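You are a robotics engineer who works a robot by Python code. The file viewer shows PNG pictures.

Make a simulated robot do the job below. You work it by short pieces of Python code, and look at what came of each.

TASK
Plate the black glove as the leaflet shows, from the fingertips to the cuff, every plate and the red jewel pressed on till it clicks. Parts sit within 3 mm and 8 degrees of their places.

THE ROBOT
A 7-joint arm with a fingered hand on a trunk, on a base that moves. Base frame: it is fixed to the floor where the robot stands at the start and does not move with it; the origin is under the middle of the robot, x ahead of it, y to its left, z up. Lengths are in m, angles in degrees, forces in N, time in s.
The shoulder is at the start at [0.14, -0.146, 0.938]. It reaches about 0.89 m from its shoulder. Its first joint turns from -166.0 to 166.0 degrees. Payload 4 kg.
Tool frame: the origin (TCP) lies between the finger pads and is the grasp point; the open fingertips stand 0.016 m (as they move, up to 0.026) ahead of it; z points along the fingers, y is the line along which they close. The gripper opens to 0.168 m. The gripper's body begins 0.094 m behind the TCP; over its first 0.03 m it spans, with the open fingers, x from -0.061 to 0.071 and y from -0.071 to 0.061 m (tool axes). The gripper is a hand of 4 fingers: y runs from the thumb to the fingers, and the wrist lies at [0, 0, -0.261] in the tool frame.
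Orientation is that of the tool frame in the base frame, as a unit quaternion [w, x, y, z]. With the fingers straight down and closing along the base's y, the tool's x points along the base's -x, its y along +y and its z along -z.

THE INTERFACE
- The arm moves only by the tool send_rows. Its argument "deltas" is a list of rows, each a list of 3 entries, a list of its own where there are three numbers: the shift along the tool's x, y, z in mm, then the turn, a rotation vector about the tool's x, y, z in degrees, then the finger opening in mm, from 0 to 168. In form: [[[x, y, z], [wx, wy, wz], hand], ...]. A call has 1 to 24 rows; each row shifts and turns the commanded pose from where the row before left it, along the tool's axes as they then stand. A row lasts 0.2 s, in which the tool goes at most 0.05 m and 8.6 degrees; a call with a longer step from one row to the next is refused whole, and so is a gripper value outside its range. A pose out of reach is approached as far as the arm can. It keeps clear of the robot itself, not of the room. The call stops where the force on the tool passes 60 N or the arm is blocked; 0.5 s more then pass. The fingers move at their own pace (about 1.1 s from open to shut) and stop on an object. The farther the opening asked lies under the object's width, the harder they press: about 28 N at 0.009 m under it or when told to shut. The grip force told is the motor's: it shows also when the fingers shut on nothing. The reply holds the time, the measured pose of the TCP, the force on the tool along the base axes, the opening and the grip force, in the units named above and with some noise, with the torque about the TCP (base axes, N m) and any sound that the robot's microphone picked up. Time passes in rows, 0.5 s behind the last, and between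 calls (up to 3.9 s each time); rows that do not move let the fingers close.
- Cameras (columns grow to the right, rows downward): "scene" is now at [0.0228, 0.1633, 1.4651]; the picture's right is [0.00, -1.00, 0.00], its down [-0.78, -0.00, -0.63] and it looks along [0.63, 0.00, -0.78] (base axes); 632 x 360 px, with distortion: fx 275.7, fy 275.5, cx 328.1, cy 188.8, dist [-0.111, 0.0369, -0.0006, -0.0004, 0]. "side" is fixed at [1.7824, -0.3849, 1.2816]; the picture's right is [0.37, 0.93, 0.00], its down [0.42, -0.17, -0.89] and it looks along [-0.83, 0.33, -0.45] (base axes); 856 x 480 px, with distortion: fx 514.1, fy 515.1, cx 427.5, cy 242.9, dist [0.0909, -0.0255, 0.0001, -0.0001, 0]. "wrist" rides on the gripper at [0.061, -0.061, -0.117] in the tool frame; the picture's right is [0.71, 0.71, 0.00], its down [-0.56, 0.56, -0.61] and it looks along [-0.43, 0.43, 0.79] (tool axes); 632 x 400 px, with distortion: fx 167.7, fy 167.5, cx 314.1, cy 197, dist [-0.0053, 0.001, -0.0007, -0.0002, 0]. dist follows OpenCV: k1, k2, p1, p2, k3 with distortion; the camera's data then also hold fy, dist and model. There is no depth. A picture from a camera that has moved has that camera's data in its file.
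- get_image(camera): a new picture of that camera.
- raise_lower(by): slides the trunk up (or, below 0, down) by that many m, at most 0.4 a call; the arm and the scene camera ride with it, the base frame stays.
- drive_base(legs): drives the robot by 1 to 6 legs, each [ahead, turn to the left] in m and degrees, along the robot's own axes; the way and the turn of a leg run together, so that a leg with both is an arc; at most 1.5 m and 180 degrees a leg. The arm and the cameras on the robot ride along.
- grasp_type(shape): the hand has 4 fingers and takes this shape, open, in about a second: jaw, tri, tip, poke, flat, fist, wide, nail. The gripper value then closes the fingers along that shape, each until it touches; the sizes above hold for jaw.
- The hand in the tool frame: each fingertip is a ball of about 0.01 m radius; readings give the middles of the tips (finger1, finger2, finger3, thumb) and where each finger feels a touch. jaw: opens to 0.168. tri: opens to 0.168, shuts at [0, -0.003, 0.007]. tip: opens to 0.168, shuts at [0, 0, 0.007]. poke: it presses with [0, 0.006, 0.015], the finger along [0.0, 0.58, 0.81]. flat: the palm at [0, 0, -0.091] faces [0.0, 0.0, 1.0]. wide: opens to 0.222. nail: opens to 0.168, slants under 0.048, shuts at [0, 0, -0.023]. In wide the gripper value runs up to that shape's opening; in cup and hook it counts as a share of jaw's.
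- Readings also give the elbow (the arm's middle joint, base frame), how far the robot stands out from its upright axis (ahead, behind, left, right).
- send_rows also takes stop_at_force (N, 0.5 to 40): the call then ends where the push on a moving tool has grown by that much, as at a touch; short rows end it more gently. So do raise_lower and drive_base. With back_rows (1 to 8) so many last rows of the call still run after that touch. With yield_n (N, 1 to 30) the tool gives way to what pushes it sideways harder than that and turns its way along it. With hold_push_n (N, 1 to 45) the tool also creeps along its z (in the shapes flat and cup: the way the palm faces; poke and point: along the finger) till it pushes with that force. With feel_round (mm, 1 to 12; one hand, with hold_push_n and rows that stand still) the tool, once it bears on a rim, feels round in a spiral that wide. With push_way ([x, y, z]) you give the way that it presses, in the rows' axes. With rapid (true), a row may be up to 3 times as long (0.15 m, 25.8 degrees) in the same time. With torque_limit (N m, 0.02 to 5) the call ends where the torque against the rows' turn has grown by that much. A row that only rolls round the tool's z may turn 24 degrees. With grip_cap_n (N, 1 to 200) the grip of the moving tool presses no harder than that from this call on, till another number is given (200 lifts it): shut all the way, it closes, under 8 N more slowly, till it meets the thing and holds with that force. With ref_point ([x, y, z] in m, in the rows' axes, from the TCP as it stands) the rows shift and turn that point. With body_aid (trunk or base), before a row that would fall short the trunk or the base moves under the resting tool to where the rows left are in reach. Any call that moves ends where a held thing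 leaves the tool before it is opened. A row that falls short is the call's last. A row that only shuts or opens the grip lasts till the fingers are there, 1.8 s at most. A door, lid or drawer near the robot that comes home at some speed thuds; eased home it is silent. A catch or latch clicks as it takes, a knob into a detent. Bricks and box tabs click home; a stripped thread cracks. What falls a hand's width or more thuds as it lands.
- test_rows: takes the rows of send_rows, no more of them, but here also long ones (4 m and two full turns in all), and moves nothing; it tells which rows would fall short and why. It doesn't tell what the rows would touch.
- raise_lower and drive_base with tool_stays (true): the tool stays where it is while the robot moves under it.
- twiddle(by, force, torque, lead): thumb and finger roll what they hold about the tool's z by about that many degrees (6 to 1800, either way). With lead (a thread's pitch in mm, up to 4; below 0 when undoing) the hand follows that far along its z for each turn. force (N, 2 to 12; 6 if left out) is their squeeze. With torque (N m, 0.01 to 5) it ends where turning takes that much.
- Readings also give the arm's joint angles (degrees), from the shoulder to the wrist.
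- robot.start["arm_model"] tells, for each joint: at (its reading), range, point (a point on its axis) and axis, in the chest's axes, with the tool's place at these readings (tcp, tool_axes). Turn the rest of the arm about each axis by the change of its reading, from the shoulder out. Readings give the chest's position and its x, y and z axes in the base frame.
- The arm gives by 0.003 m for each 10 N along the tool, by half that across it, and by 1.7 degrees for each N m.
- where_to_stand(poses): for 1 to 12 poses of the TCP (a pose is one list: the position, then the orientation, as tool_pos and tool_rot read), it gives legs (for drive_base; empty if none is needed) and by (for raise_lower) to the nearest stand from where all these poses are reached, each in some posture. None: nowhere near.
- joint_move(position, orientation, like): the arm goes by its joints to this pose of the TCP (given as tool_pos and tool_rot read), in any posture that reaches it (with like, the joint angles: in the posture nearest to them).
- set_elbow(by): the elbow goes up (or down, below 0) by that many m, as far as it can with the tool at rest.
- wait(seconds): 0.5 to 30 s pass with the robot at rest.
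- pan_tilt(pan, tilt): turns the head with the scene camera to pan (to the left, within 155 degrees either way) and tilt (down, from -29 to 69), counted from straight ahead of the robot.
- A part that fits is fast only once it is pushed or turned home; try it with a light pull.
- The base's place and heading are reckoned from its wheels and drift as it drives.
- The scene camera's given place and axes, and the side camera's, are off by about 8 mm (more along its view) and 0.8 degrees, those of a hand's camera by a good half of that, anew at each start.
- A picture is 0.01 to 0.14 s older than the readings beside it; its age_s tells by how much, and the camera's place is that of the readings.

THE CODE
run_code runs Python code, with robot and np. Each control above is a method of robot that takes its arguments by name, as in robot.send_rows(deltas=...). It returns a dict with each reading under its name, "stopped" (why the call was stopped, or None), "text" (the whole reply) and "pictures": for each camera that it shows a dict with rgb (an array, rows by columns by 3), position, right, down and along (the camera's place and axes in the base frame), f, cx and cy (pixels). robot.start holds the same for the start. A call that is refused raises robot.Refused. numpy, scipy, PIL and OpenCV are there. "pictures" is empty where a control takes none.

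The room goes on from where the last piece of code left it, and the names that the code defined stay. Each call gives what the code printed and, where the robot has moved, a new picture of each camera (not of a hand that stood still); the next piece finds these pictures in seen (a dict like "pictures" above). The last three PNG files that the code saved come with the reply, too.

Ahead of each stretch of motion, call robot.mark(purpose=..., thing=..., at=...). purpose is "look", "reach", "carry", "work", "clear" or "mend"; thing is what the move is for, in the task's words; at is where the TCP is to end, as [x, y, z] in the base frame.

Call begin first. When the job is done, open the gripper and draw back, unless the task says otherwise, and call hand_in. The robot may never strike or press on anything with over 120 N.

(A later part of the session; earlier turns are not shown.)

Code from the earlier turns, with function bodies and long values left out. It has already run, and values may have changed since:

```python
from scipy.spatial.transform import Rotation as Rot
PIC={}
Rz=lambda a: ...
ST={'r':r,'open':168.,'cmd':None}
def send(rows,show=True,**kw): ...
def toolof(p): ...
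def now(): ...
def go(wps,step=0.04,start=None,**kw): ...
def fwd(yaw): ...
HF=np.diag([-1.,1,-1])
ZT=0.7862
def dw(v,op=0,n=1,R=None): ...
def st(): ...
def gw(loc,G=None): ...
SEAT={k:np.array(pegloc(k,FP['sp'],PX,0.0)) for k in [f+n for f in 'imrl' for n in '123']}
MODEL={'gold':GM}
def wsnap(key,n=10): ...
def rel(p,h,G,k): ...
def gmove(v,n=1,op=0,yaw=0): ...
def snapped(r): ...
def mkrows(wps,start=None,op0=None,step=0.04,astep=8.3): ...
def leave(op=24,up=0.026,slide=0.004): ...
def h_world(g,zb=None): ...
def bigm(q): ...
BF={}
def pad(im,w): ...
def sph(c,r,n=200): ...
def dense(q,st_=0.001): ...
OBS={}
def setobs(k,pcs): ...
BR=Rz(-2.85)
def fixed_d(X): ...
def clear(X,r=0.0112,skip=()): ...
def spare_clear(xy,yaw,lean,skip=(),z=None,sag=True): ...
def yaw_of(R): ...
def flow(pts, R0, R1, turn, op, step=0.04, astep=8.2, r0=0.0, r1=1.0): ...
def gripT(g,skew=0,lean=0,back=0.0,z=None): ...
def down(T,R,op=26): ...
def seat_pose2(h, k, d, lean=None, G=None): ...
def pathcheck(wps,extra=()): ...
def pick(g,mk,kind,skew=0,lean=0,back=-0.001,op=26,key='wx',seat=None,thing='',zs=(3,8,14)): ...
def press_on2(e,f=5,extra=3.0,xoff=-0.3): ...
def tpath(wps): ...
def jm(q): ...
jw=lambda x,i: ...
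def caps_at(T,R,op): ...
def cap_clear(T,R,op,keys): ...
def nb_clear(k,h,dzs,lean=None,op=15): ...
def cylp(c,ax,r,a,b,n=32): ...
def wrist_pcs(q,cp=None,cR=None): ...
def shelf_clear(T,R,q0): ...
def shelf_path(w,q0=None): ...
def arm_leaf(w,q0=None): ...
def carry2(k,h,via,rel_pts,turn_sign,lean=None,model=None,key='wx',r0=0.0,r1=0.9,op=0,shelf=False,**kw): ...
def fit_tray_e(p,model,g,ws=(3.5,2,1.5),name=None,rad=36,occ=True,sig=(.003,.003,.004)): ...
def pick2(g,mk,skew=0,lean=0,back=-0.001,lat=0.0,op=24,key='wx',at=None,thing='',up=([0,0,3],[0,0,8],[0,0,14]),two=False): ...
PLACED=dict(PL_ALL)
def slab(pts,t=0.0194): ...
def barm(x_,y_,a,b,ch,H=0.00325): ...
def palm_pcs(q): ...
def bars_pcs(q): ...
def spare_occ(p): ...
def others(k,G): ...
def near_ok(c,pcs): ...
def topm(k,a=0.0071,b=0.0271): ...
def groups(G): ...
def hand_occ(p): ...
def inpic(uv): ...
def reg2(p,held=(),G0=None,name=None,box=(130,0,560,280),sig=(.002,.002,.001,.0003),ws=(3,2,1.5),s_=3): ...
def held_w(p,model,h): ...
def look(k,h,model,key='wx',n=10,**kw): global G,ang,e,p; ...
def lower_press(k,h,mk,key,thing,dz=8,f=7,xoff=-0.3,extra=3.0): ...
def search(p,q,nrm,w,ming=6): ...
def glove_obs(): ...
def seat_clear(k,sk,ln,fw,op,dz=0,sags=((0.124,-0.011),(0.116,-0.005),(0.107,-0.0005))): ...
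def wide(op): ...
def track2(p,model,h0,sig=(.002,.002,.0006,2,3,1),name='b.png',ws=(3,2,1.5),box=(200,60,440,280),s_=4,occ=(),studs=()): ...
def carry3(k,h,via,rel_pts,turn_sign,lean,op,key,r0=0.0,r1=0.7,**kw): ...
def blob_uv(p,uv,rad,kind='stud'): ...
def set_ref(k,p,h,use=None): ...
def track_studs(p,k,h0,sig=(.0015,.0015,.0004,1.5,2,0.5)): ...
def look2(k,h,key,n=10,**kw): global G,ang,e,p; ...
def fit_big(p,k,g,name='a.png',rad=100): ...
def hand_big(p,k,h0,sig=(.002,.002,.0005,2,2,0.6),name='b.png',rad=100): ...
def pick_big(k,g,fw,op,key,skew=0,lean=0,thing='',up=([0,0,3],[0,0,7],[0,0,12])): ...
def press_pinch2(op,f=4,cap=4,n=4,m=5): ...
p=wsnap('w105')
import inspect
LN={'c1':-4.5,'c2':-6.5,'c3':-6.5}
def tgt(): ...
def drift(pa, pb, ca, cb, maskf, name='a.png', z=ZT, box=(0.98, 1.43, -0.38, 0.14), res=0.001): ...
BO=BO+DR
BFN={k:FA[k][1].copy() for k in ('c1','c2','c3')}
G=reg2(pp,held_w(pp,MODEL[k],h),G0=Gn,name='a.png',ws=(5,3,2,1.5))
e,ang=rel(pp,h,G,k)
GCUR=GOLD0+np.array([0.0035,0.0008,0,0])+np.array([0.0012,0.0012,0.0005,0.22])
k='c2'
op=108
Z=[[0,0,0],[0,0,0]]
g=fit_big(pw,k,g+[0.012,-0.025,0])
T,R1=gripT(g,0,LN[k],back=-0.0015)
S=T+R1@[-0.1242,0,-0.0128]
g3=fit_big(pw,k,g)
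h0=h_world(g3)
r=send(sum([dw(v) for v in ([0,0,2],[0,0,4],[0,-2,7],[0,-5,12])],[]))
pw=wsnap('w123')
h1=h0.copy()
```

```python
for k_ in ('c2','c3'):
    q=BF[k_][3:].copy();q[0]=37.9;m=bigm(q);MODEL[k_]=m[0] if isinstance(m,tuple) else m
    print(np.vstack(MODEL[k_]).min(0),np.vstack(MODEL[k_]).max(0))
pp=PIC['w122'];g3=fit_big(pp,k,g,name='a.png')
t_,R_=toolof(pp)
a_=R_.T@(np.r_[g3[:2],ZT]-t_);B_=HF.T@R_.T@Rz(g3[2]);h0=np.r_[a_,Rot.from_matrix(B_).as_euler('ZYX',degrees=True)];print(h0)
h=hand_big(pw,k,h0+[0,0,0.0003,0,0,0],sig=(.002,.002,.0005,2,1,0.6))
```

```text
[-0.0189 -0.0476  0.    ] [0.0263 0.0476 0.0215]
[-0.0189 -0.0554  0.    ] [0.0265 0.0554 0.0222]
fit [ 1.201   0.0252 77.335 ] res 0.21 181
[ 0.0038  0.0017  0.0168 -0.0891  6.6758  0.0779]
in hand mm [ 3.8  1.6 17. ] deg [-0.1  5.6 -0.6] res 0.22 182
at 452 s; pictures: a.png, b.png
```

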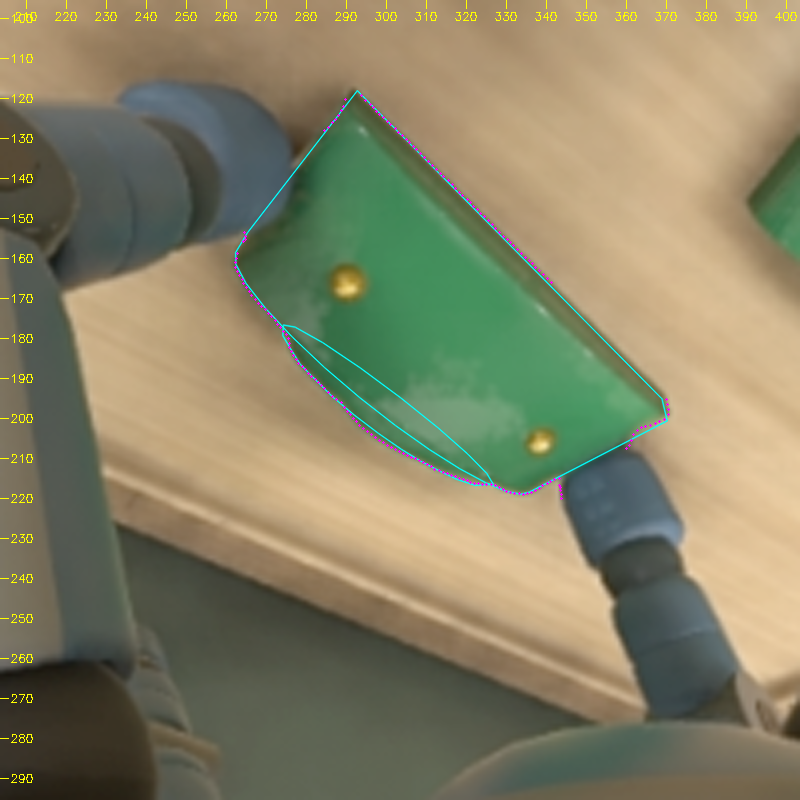

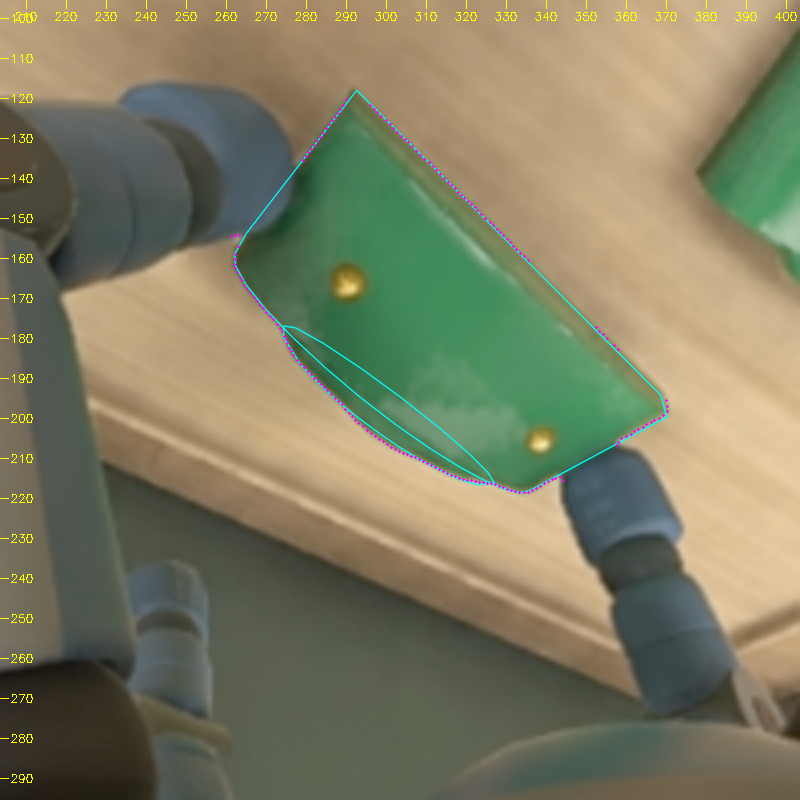

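```python
OBS.pop('c2',None)
h=np.array([0.0038,0.0016,0.0170,-0.1,6.2,-0.3]);set_ref(k,pw,h)
def look3(k,h,key,n=10):
    global G,p,e,ang
    p=wsnap(key,n);h=track_studs(p,k,h);G=reg2(p,held_w(p,MODEL[k],h),name='a.png',ws=(6,4,3,2,1.5));e,ang=rel(p,h,G,k);return h
via=[[1.19,-0.004,0.858],[1.11,-0.02,0.876],[0.97,-0.012,0.881],[0.80,0.014,0.881]]
rp=[[10,0,38],[-2,0,26],[-2,0,14]]
Ps=[seat_pose2(h,k,d,LN[k]) for d in rp];p0=st();R0=ST['R'];R1=Ps[-1][1];turn=((yaw_of(R1)-yaw_of(R0))+180)%360-180
w=flow([p0]+via+[q[0] for q in Ps[:-1]],R0,R1,turn,0,r0=0.08,r1=0.65,step=0.038)+[(Ps[-1][0],R1,0,0.012)]
print(turn,[x[0].round(3).tolist() for x in w])
ok=pathcheck(w,wide(96)+[([0.107,0,0],0.0112),([-0.107,0,0],0.0112)])>1 and arm_leaf(w)>10 and shelf_path(w)>0;tpath(w)
print([min(clear(x[0]+x[1]@[a,0,0])[0] for a in (-0.107,0.107)) for x in w])
if ok and len(w)<=24:
    go(w);h=look3(k,h,'w124');print(ST['r']['fingertips'])
```

```text
[array([  3. , -27.8,  15.5]), array([ 2.4, 28.2, 15.5])]
-79.76240278275905 [[1.199, 0.008, 0.844], [1.189, -0.004, 0.858], [1.17, -0.012, 0.867], [1.138, -0.018, 0.873], [1.104, -0.02, 0.876], [1.071, -0.019, 0.878], [1.036, -0.017, 0.88], [1.0, -0.014, 0.881], [0.963, -0.011, 0.881], [0.927, -0.007, 0.881], [0.891, -0.001, 0.881], [0.855, 0.005, 0.881], [0.82, 0.011, 0.881], [0.787, 0.016, 0.881], [0.754, 0.02, 0.88], [0.723, 0.025, 0.878], [0.697, 0.028, 0.876], [0.676, 0.029, 0.872], [0.661, 0.03, 0.86], [0.661, 0.03, 0.848]]
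path 20 {'leaflet': (55.4, 7, 11), 'wall': (25.2, 0, 0), 'shelf': (35.5, 13, 13), 'tray': (34.7, 0, 3)}
arm-leaflet [103, 116, 123, 119, 113, 110, 110, 112, 113, 113, 112, 110, 108, 105, 101, 95, 88, 81, 70, 63] [-50.  28.  66.  47.  17.  69.   5.] 0.0
shelf (conservative by 4 mm) [46.4, 50.6, 55.4, 60.2, 61.8, 60.7, 58.6, 55.8, 52.7, 48.2, 42.4, 36.1, 32.7, 31.6, 30.9, 29.2, 26.5, 25.7, 29.1, 34.7] [-50.  28.  66.  47.  17.  69.   5.] 0.0
20 every row is in reach
[np.float64(35.0), np.float64(48.9), 56.6, 60.7, np.float64(63.2), np.float64(63.9), 72.8, 42.7, 28.2, 24.9, 23.6, 22.3, 20.5, 28.1, 40.3, 38.5, 35.8, 35.6, 22.7, 12.2]
t 456.2 p [0.6597 0.0299 0.8452] yaw -2.2 z [ 0.12  -0.008 -0.993] F [-0.3, -0.6, -0.9] T [-0.05, 0.05, 0.0] w 0.0883 g 3.5 q [-48.7, 25.9, 65.9, 47.3, 17.4, 68.7, 5.5] chest z 1.1085 ['touch: [-, [-0.0005, 0.0465, 0.0099], -, [0.0006, -0.0453, 0.0095]]', "joints allow a turn about the tool's z of: [200.0, -190.0]"]
  cam-pose [0.659  0.029  0.8444] err mm [-2.1 -1.  -3.4] deg [-0.22 -0.29  0.22] rows 20
 stud shift px [[0.1, -0.0], [-0.0, -0.2]]
in hand mm [ 3.9  1.6 17.1] deg [-0.1  6.3 -0.5]
reg2 d [-1.53 -1.25  1.38 -0.22] sd [0.04 0.22 0.18 0.06] n [179, 37, 50] res 0.13
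plate from seat c2 [-2.68 -0.55  9.08] yaw,pitch,roll [ 0.4 -0.5 -0.7]
[[0.1139, -0.0013, -0.0041], [0.0001, 0.0536, 0.0067], [-0.107, 0.0003, -0.0002], [0.0001, -0.0534, 0.0064]]
at 456 s; pictures: scene, wrist, side, a.png
```

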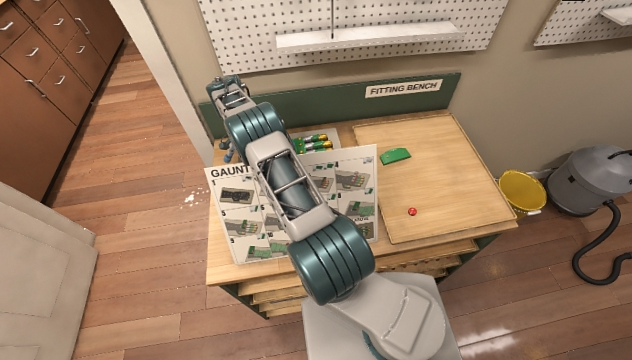

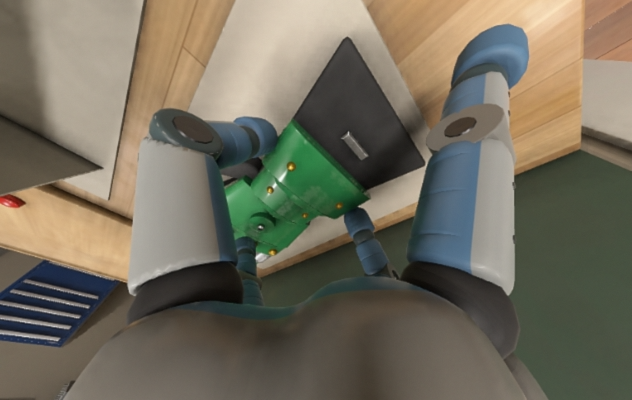

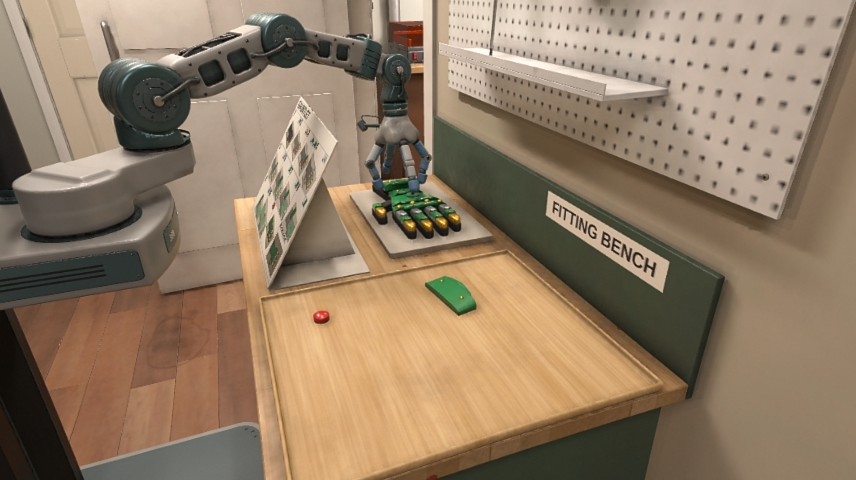

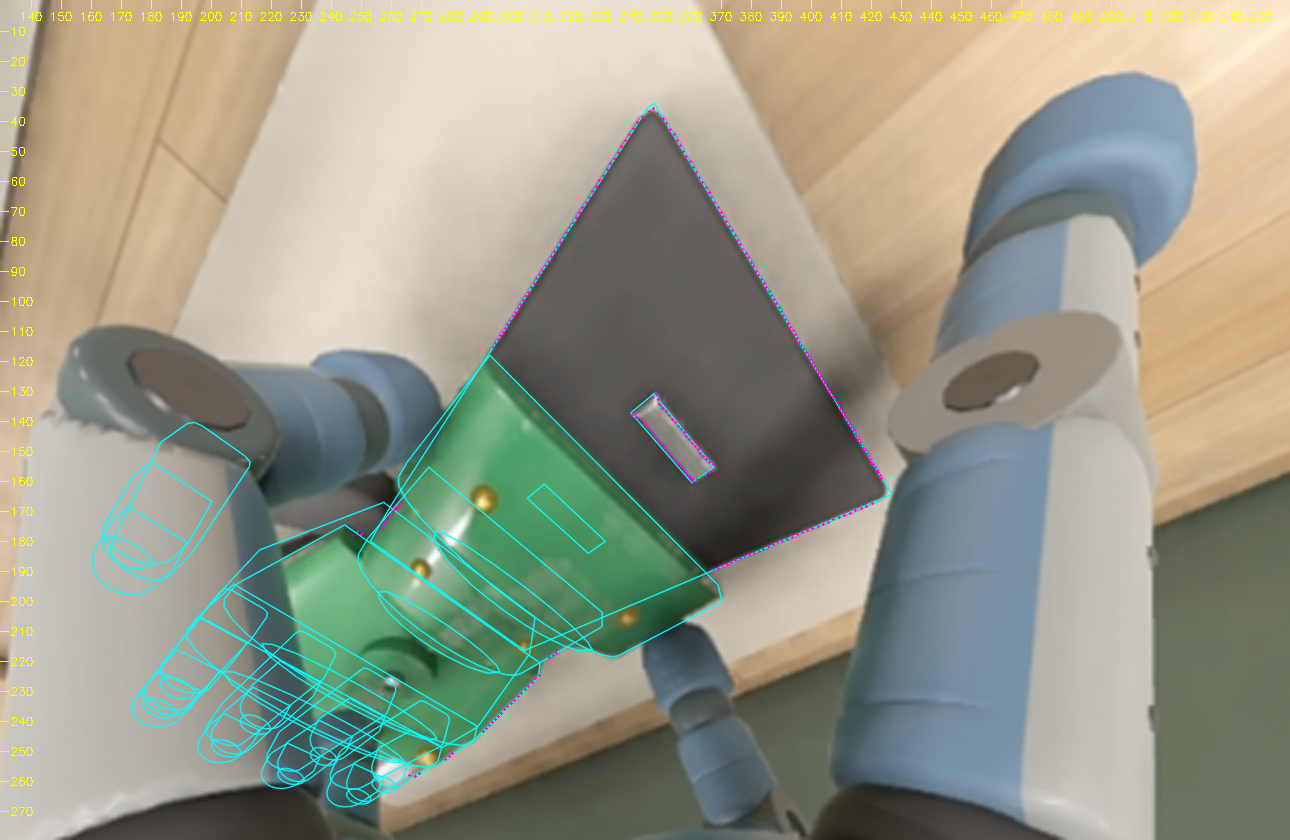

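```python
robot.mark(purpose='work',thing='second cuff plate',at=[float(v) for v in st()-[-0.002,0,0.010]])
E=e*1000;st()
r=send(gmove([-E[0]-0.6,-E[1],-2],2,yaw=-ang[0]*0.7)+gmove([0,0,-12],12),stop_at_force=10);print('SNAP' if snapped(r) else 'NO SNAP',r['fingertips'])
h=look3(k,h,'w125')
```

```text
t 459.2 p [0.6628 0.0304 0.8333] yaw -2.6 z [ 0.118 -0.005 -0.993] F [-1.5, -0.2, 5.3] T [0.13, -0.02, -0.02] w 0.0884 g 4.4 q [-48.8, 26.6, 66.9, 47.7, 16.4, 67.0, 6.6] chest z 1.1086 ['touch: [-, [0.0007, 0.048, 0.009], [-0.1075, 0.0006, 0.0094], [0.001, -0.0456, 0.0086]]', "joints allow a turn about the tool's z of: [200.0, -190.0]", 'heard: snap']
SNAP [[0.1139, -0.0013, -0.0041], [-0.0001, 0.0545, 0.0065], [-0.107, 0.0003, -0.0002], [-0.0003, -0.0516, 0.0069]]
 stud shift px [[0.5, 0.9], [0.4, 1.0]]
in hand mm [ 3.5  2.4 16.9] deg [-0.2  6.1 -0.1]
reg2 d [-0.7  -0.13  2.3  -0.2 ] sd [0.04 0.21 0.16 0.06] n [181, 45, 53] res 0.14
plate from seat c2 [ 1.24  1.8  -1.83] yaw,pitch,roll [-0.2 -0.7 -0. ]
at 459 s; pictures: scene, wrist, side, a.png
```

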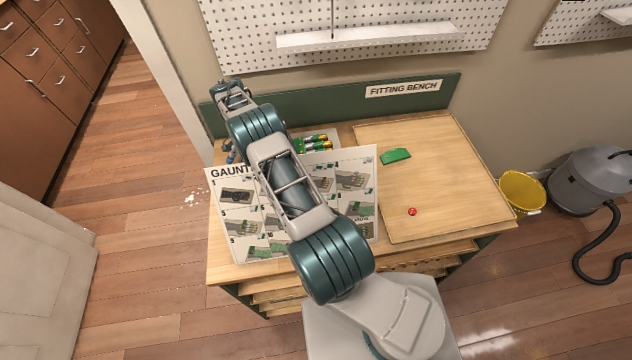

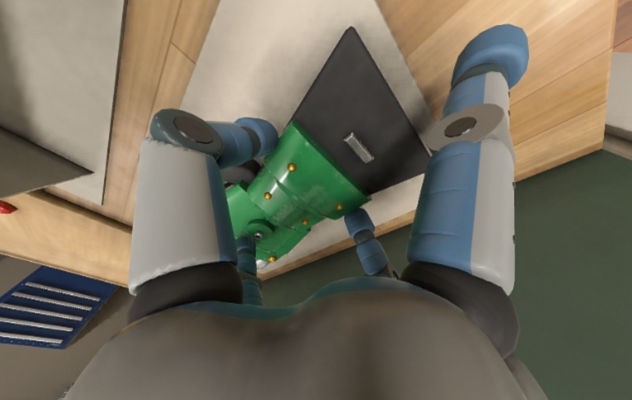

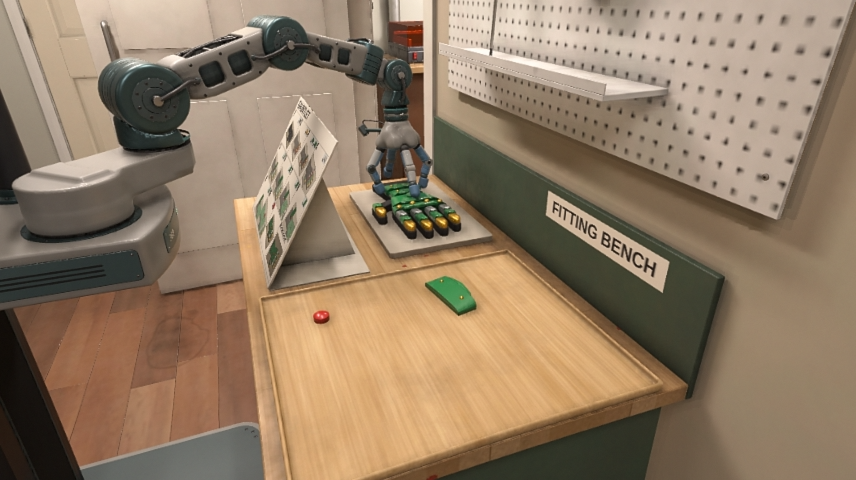

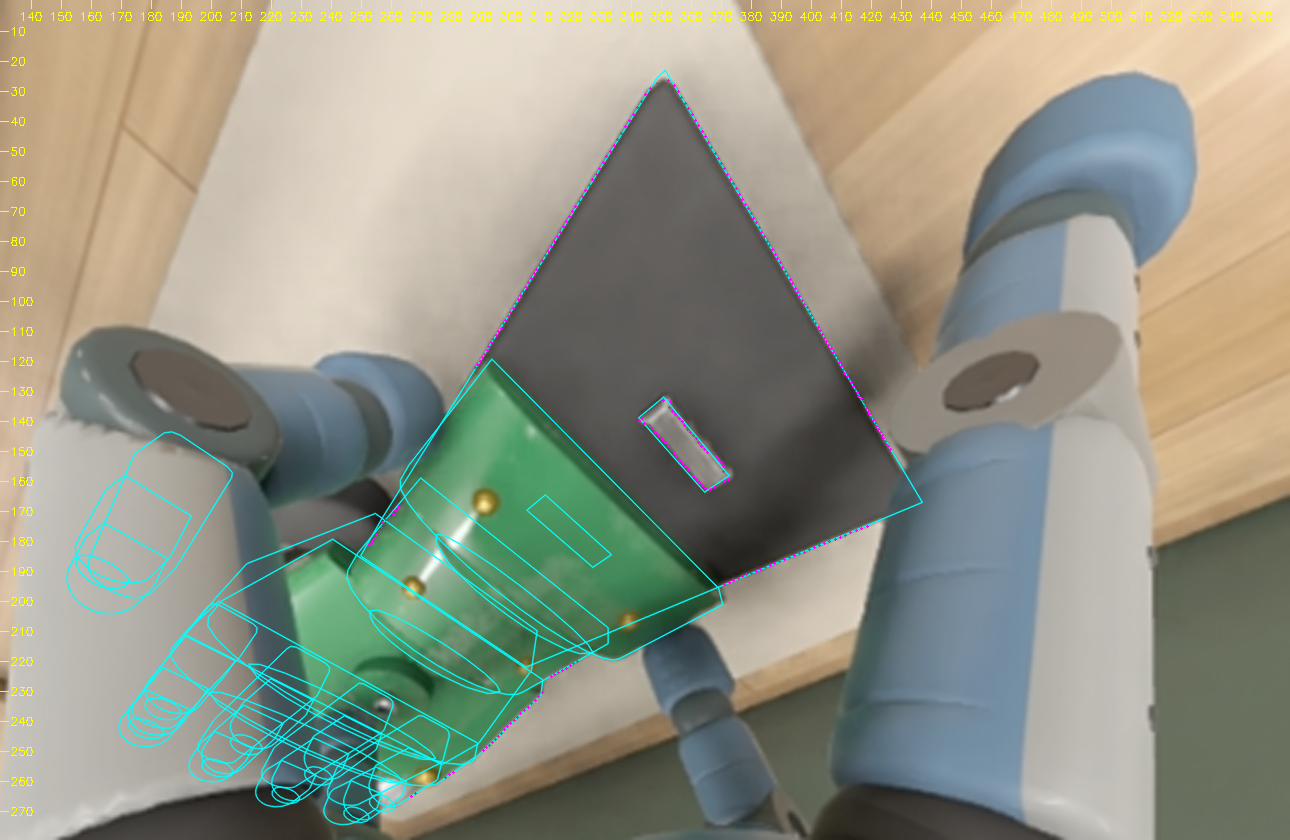

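```python
PLACED['c2']='c2';glove_obs()
k='c3';op=124;g=BFN[k]+[-0.0005,0.0015,0]
T,R1=gripT(g,0,LN[k],back=-0.0015)
w0=leave(100,0.036,0.004);R0=ST['R'];turn=yaw_of(R1)-yaw_of(R0)
w1=flow([w0[-1][0],[0.74,0.022,0.882],[0.88,0.0,0.883],[1.02,-0.025,0.874],[1.10,-0.045,0.85],T+[0,0,0.024]],R0,R1,turn,op,r0=0.3,r1=0.95,step=0.04)
w=w0+w1
print([x[0].round(3).tolist() for x in w])
ok=pathcheck(w,wide(op))>1 and arm_leaf(w)>10 and shelf_path(w+[(T,R1)])>0
print([min(clear(x[0]+x[1]@[a,0,-0.011])[0] for a in (-0.124,0.124)) for x in w])
n_=len(mkrows(w,start=now())[0]);print(ok,n_);tpath(w1+[(T,R1,op)])
if ok and n_<=24:
    robot.mark(purpose='clear',thing='second cuff plate',at=w0[-1][0].tolist())
    go(w0)
    robot.mark(purpose='reach',thing='third cuff plate',at=T.tolist())
    go(w1);pw=wsnap('w126');g=fit_big(pw,k,g)
```

```text
[[0.663, 0.031, 0.836], [0.663, 0.031, 0.838], [0.663, 0.031, 0.843], [0.663, 0.031, 0.87], [0.68, 0.029, 0.874], [0.699, 0.027, 0.877], [0.721, 0.025, 0.881], [0.744, 0.021, 0.882], [0.77, 0.018, 0.882], [0.797, 0.014, 0.883], [0.826, 0.009, 0.883], [0.855, 0.004, 0.883], [0.885, -0.001, 0.883], [0.915, -0.006, 0.882], [0.945, -0.011, 0.881], [0.974, -0.016, 0.879], [1.002, -0.021, 0.876], [1.028, -0.027, 0.873], [1.054, -0.033, 0.868], [1.077, -0.039, 0.86], [1.096, -0.044, 0.852], [1.111, -0.048, 0.842], [1.122, -0.051, 0.829]]
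path 23 {'leaflet': (49.5, 15, 11), 'wall': (69.2, 0, 17), 'shelf': (37.6, 9, 13), 'tray': (18.9, 22, 3)}
arm-leaflet [57, 58, 61, 78, 84, 92, 98, 102, 106, 110, 113, 114, 115, 115, 113, 110, 106, 102, 101, 102, 105, 106, 104] [ -26.   63.   49.   83.   -7.   44. -133.] 0.0
shelf (conservative by 4 mm) [41.1, 39.9, 36.6, 25.0, 25.5, 26.9, 29.3, 31.0, 31.9, 34.3, 40.2, 46.1, 51.9, 57.5, 63.0, 68.3, 73.6, 78.9, 84.8, 90.9, 96.4, 101.6, 108.5, 119.7] [ -25.   62.   52.   83.   -6.   41. -133.] 0.0
[13.5, 15.5, 20.4, 47.2, 50.3, 47.2, 49.1, 43.0, 36.5, 30.8, 35.2, 41.7, 34.8, 40.8, 61.1, 73.7, np.float64(80.0), np.float64(72.7), np.float64(60.4), np.float64(59.7), np.float64(51.5), np.float64(41.0), np.float64(28.2)]
True 23
20 every row is in reach
t 460.5 p [0.6619 0.0297 0.8662] yaw -2.6 z [ 0.12  -0.009 -0.993] F [-0.4, -0.3, 0.4] T [-0.02, -0.02, -0.01] w 0.0983 g 0.0 q [-49.1, 26.5, 64.0, 46.6, 19.4, 71.1, 3.6] chest z 1.1076 ["joints allow a turn about the tool's z of: [200.0, -190.0]"]
  cam-pose [0.6625 0.0306 0.8661] err mm [-1.  -0.7 -4. ] deg [-0.27  0.08  0.11] rows 4
t 464.7 p [ 1.1222 -0.0539  0.8272] yaw 97.4 z [-0.018  0.119 -0.993] F [0.4, -0.4, 0.2] T [0.02, 0.0, -0.02] w 0.1236 g 0.2 q [-28.5, 66.1, 50.1, 81.4, -7.3, 43.9, -133.0] chest z 1.1076 ["joints allow a turn about the tool's z of: [300.0, -40.0]"]
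  cam-pose [ 1.123  -0.0528  0.8275] err mm [ 0.9 -1.9 -1.3] deg [ 0.45  0.18 -0.04] rows 19
fit [ 1.1233 -0.0518 96.6638] res 0.41 198
at 465 s; pictures: scene, wrist, side, a.png
```

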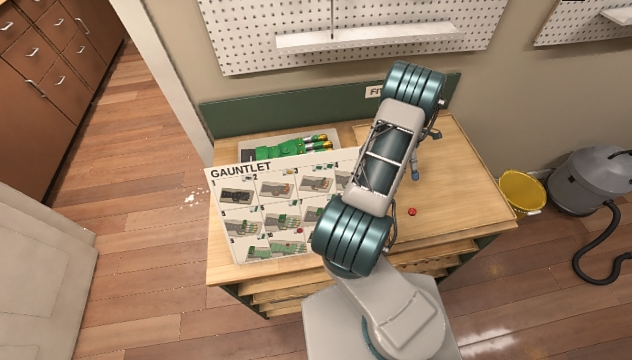

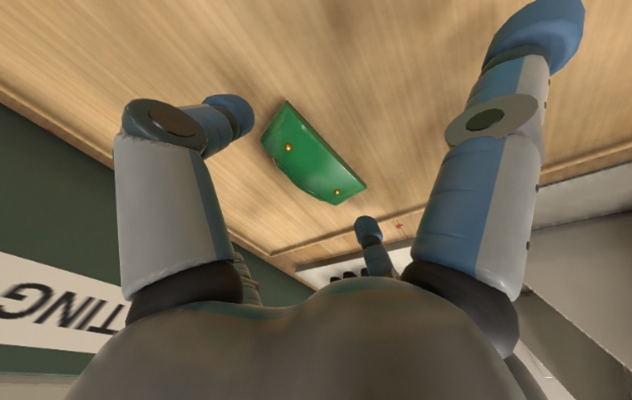

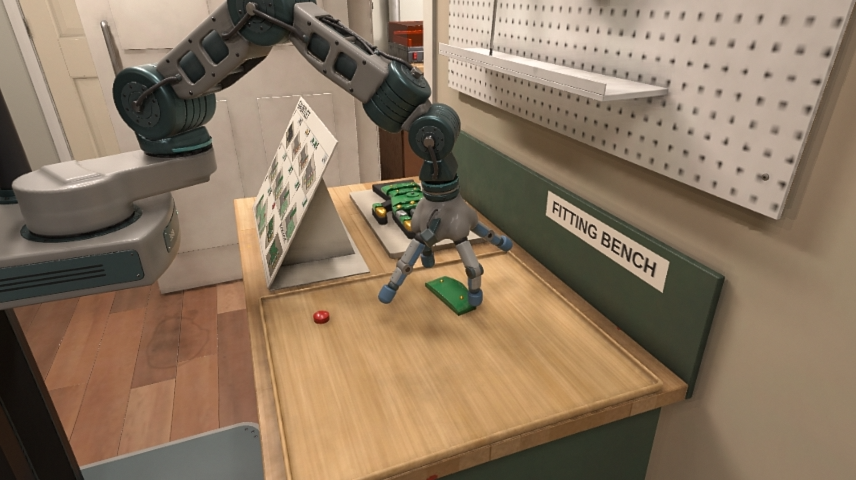

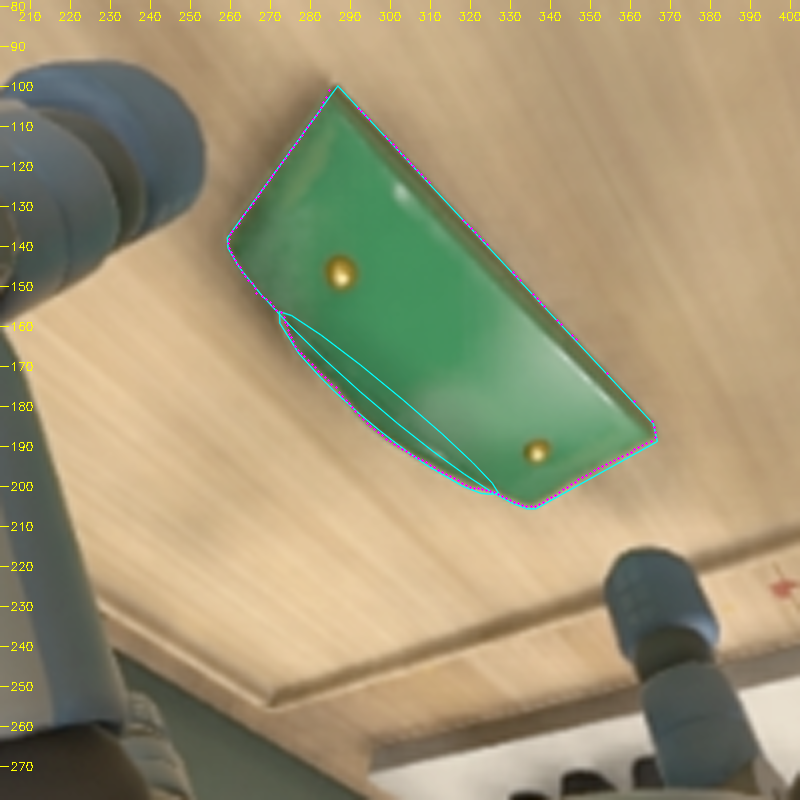

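```python
T,R1=gripT(g,0,LN[k],back=-0.0015)
go([(T+[0,0,0.007],R1,op,0.009),(T+[0,0,-0.0005],R1,op,0.004)]);r=press_pinch2(op,n=3)
pw=wsnap('w127');g3=fit_big(pw,k,g);h0=h_world(g3);print(h0,ST['r']['gripper_force'],ST['r']['grip_width'])
if ST['r']['gripper_force']>3 and abs(h0[3])<4:
    robot.mark(purpose='carry',thing='third cuff plate',at=(gw(SEAT[k],GCUR)+[0,0,0.017]).tolist())
    st();r=send(sum([dw(v) for v in ([0,0,2],[0,0,4],[0,0,7],[0,0,12])],[]));print('  tips',r['fingertips'])
    pw=wsnap('w128');h=hand_big(pw,k,h0+[0,0,0.0003,0,0,0],sig=(.002,.002,.0005,2,1,0.6))
```

```text
t 465.8 p [ 1.1226 -0.053   0.8071] yaw 96.3 z [-0.012  0.107 -0.994] F [0.9, -0.1, -0.4] T [-0.01, -0.01, 0.04] w 0.1236 g 0.1 q [-28.1, 65.0, 53.1, 80.7, -5.9, 41.7, -132.5] chest z 1.1076 ["joints allow a turn about the tool's z of: [300.0, -40.0]"]
  cam-pose [ 1.1225 -0.0533  0.8064] err mm [-0.7 -2.2  2.2] deg [-0.29 -0.17 -0.37] rows 4
t 468.5 p [ 1.1227 -0.0516  0.803 ] yaw 96.3 z [-0.009  0.107 -0.994] F [0.4, -0.3, 3.1] T [-0.09, 0.01, 0.0] w 0.1034 g 4.0 q [-27.8, 64.6, 53.6, 80.5, -5.8, 41.4, -132.4] chest z 1.1076 ['mean force: [0.17, -0.2, 2.49]', 'touch: [[0.1149, -0.0004, 0.0047], [0.0019, 0.06, 0.0107], -, [0.002, -0.0551, 0.011]]', "joints allow a turn about the tool's z of: [300.0, -40.0]"]
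  tips [[0.1148, -0.0001, -0.0047], [-0.0003, 0.0639, 0.0069], [-0.1127, -0.0005, -0.0032], [-0.001, -0.0601, 0.0053]]
fit [ 1.119  -0.0523 96.23  ] res 0.35 212
[ 0.0019  0.0026  0.016  -0.1171  6.178   0.1507] 4.0 0.1034
t 469.8 p [ 1.1226 -0.0518  0.826 ] yaw 96.3 z [-0.009  0.107 -0.994] F [0.1, 0.4, -1.2] T [0.01, -0.01, 0.0] w 0.1032 g 3.9 q [-28.0, 64.9, 50.2, 81.5, -6.1, 43.8, -132.1] chest z 1.1076 ['touch: [-, [0.0004, 0.0566, 0.0091], -, [0.001, -0.0529, 0.0098]]', "joints allow a turn about the tool's z of: [300.0, -40.0]"]
  tips [[0.1154, -0.0002, -0.0047], [-0.0003, 0.0639, 0.0069], [-0.1145, 0.0003, -0.0037], [0.0004, -0.0594, 0.0054]]
in hand mm [ 2.   2.6 16.4] deg [-0.1  6.2  0.1] res 0.33 236
at 470 s; pictures: scene, wrist, side, a.png, b.png
```

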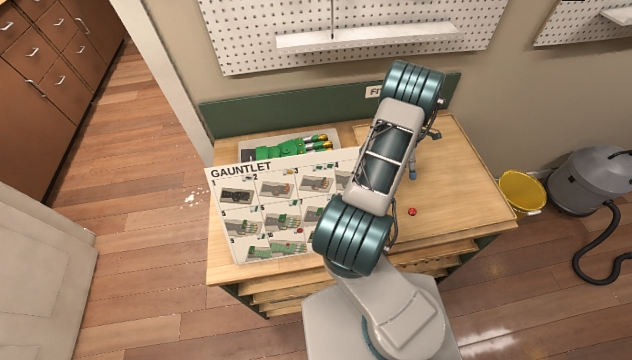

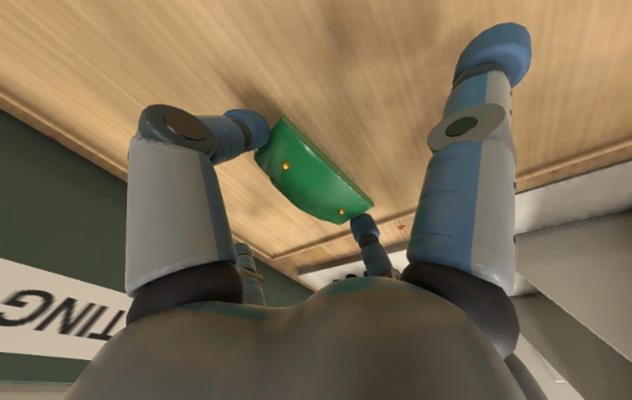

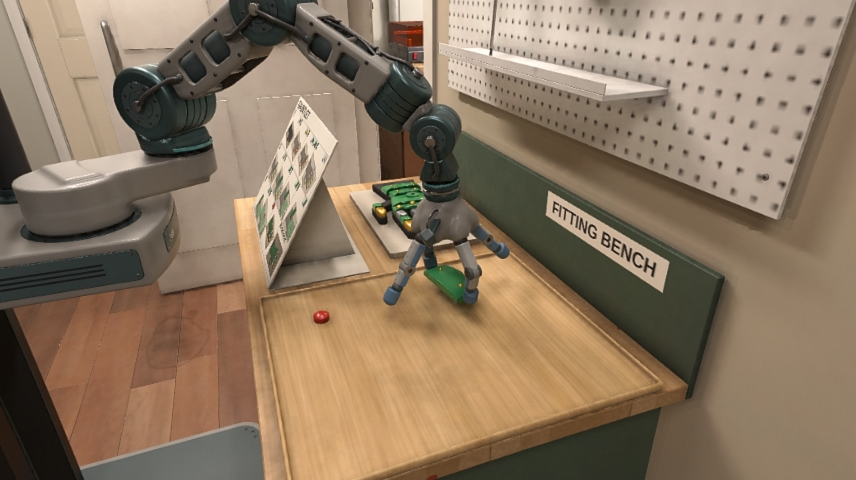

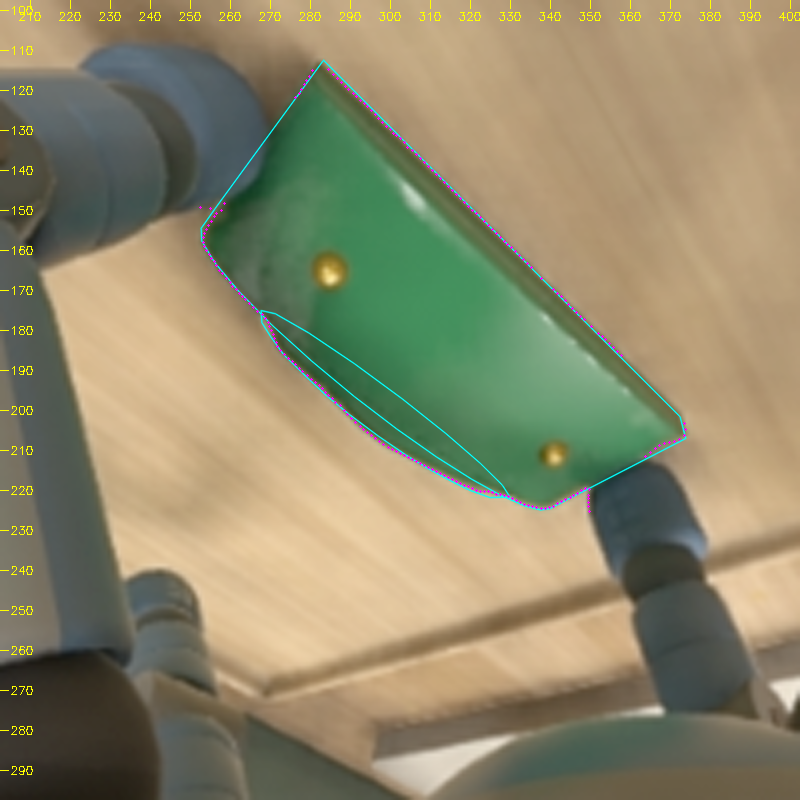

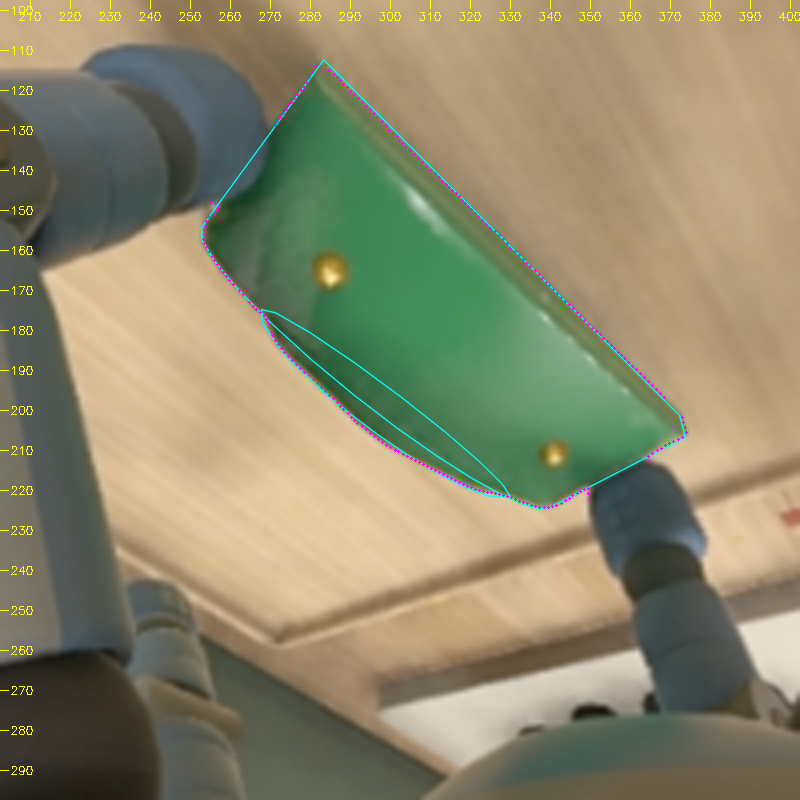

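```python
OBS.pop('c3',None)
h=np.array([0.0021,0.0025,0.0165,-0.1,6.2,0.1]);set_ref(k,pw,h)
via=[[1.10,-0.045,0.860],[1.02,-0.025,0.878],[0.90,-0.003,0.883],[0.76,0.018,0.883]]
rp=[[10,0,40],[-2,0,28],[-2,0,15]]
Ps=[seat_pose2(h,k,d,LN[k]) for d in rp];p0=st();R0=ST['R'];R1=Ps[-1][1];turn=((yaw_of(R1)-yaw_of(R0))+180)%360-180
w=flow([p0]+via+[q[0] for q in Ps[:-1]],R0,R1,turn,0,r0=0.03,r1=0.7,step=0.038)+[(Ps[-1][0],R1,0,0.014)]
print(turn,[x[0].round(3).tolist() for x in w])
ok=pathcheck(w,wide(110)+[([0.107,0,0],0.0112),([-0.107,0,0],0.0112)])>1 and arm_leaf(w)>10 and shelf_path(w)>0;tpath(w+[(seat_pose2(h,k,[0,0,-4],LN[k])[0],R1,0)])
print([float(min(clear(x[0]+x[1]@[a,0,0])[0] for a in (-0.107,0.107))) for x in w])
if ok and len(w)<=24:
    go(w);h=look3(k,h,'w129');print(ST['r']['fingertips'])
```

```text
[array([  3.5, -32.1,  15.5]), array([ 3. , 33.7, 15.5])]
-98.695621821144 [[1.113, -0.05, 0.846], [1.099, -0.045, 0.861], [1.077, -0.038, 0.869], [1.048, -0.031, 0.875], [1.016, -0.024, 0.878], [0.984, -0.018, 0.88], [0.951, -0.012, 0.882], [0.916, -0.006, 0.883], [0.881, 0.0, 0.883], [0.846, 0.006, 0.883], [0.811, 0.011, 0.883], [0.777, 0.016, 0.883], [0.744, 0.02, 0.883], [0.711, 0.024, 0.882], [0.681, 0.027, 0.88], [0.655, 0.029, 0.877], [0.635, 0.03, 0.874], [0.621, 0.031, 0.861], [0.621, 0.031, 0.848]]
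path 19 {'leaflet': (50.1, 5, 11), 'wall': (73.5, 16, 17), 'shelf': (40.5, 11, 13), 'tray': (36.5, 0, 3)}
arm-leaflet [106, 108, 106, 104, 106, 110, 113, 114, 114, 113, 110, 107, 101, 96, 88, 80, 71, 57, 50] [-45.  17.  70.  38.  21.  73.   7.] 0.0
shelf (conservative by 4 mm) [100.5, 93.0, 86.5, 80.0, 73.9, 68.2, 62.6, 57.1, 51.5, 45.8, 40.2, 34.9, 31.8, 29.9, 27.4, 25.8, 25.5, 28.8, 34.7] [-46.  18.  70.  38.  21.  74.   7.] 0.0
20 every row is in reach
[36.8, 51.6, 59.7, 59.3, 75.4, 69.9, 51.4, 39.2, 30.9, 32.1, 28.3, 23.8, 30.7, 42.1, 41.6, 37.1, 32.8, 24.8, 12.1]
t 474.1 p [0.6207 0.0321 0.8473] yaw -1.8 z [ 0.11  -0.002 -0.994] F [-1.0, 0.2, -0.5] T [-0.01, -0.02, -0.02] w 0.1029 g 4.2 q [-44.8, 17.0, 69.6, 39.3, 19.7, 73.0, 7.8] chest z 1.1071 ['touch: [-, [0.0018, 0.058, 0.0089], -, [0.0011, -0.0521, 0.0092]]', "joints allow a turn about the tool's z of: [180.0, -190.0]"]
  cam-pose [0.62   0.0314 0.8486] err mm [-0.7  0.5  0.5] deg [0.01 0.2  0.48] rows 19
 stud shift px [[-0.7, 0.2], [-0.1, -0.2]]
in hand mm [ 1.9  2.2 16.5] deg [0.4 6.3 0.1]
reg2 d [-1.93 -0.98  2.35 -0.14] sd [0.11 0.35 0.31 0.08] n [112, 30, 0] res 0.12
plate from seat c3 [-0.76  0.73 13.14] yaw,pitch,roll [ 1.1 -0.   0. ]
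[[0.1154, -0.0002, -0.0047], [-0.0003, 0.0639, 0.0069], [-0.1145, 0.0003, -0.0037], [-0.0003, -0.059, 0.0064]]
at 474 s; pictures: scene, wrist, side, a.png
```

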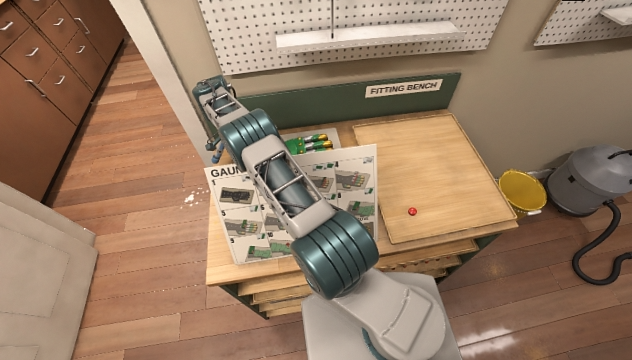

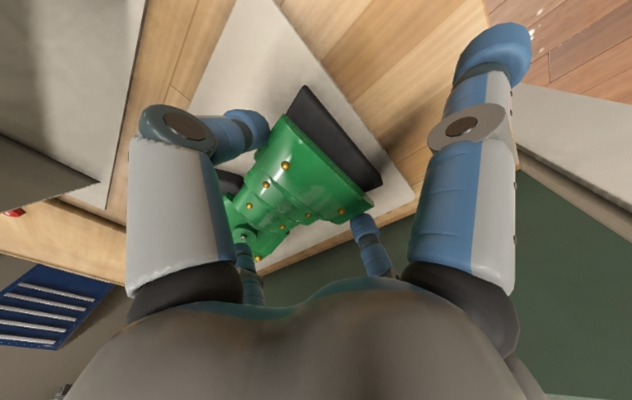

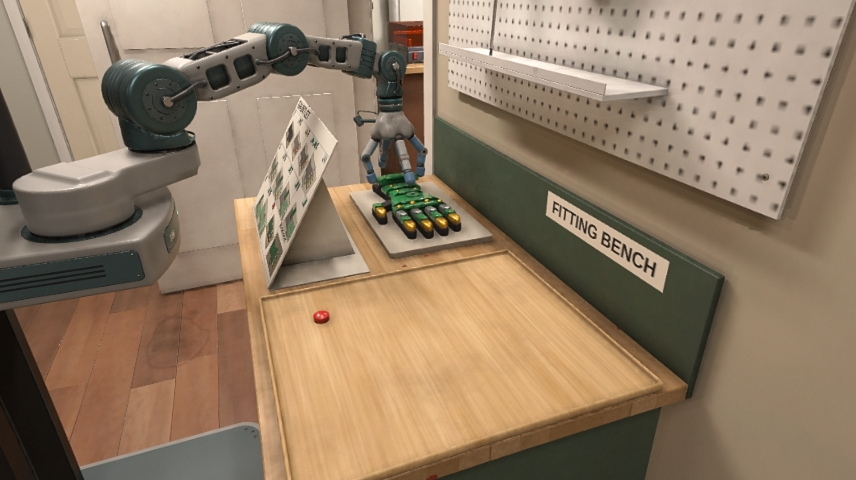

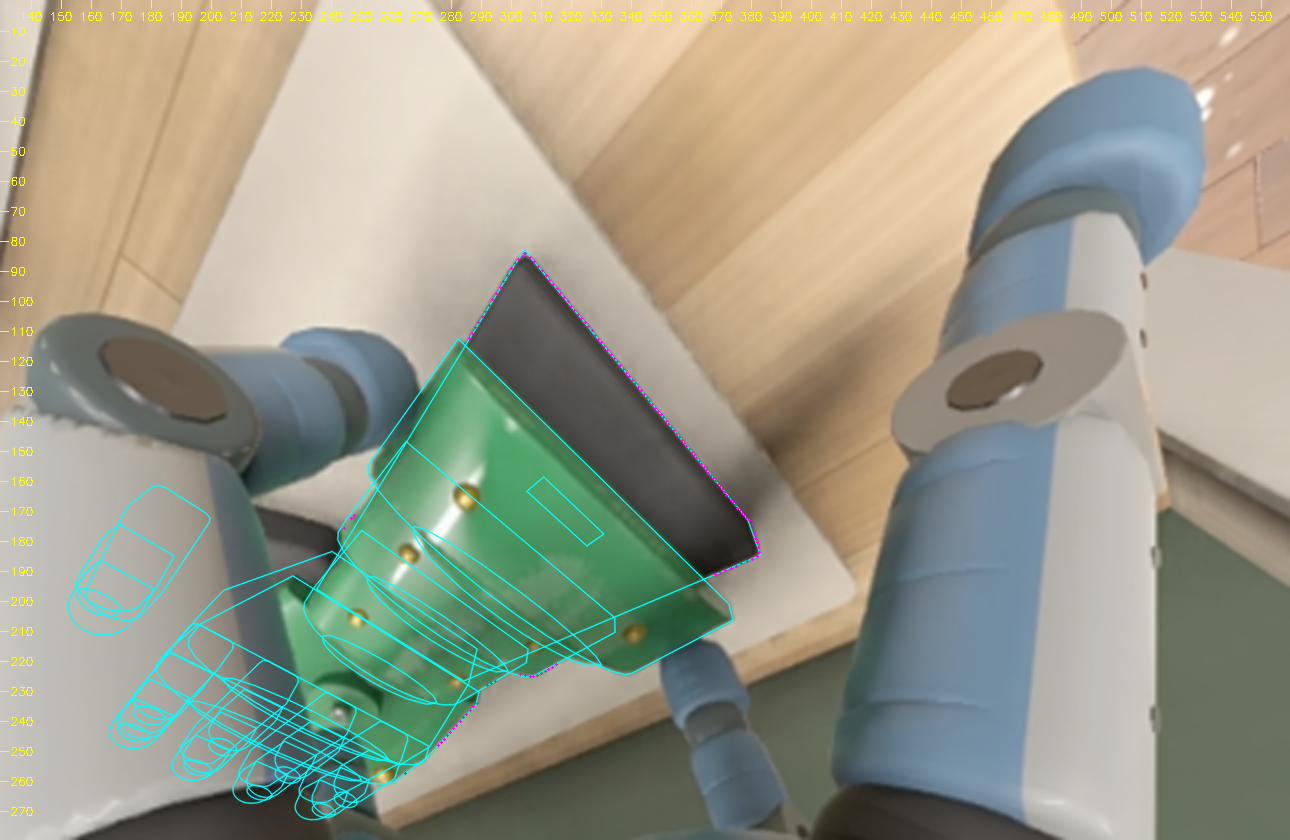

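```python
E=e*1000;st()
r=send(gmove([-0.2,-0.5,-3],1,yaw=-0.9)+gmove([0,0,-3.5],1))
h=look3(k,h,'w130')
```

```text
t 474.9 p [0.6199 0.0315 0.8407] yaw -2.9 z [ 0.112 -0.005 -0.994] F [0.3, 0.4, -0.5] T [0.0, -0.03, -0.03] w 0.1029 g 3.5 q [-45.0, 17.3, 70.4, 39.0, 19.1, 72.6, 9.3] chest z 1.1071 ['touch: [-, [0.0015, 0.0571, 0.0095], -, [0.0006, -0.0526, 0.0093]]', "joints allow a turn about the tool's z of: [180.0, -190.0]"]
 stud shift px [[-0.9, 0.6], [-0.1, -0.3]]
in hand mm [ 1.8  2.2 16.6] deg [ 0.7  6.5 -0. ]
reg2 d [-1.83 -0.37  1.2  -0.25] sd [0.11 0.34 0.28 0.08] n [112, 33, 0] res 0.11
plate from seat c3 [-0.94  0.35  6.96] yaw,pitch,roll [ 0.4  0.2 -0.2]
at 475 s; pictures: scene, wrist, side, a.png
```

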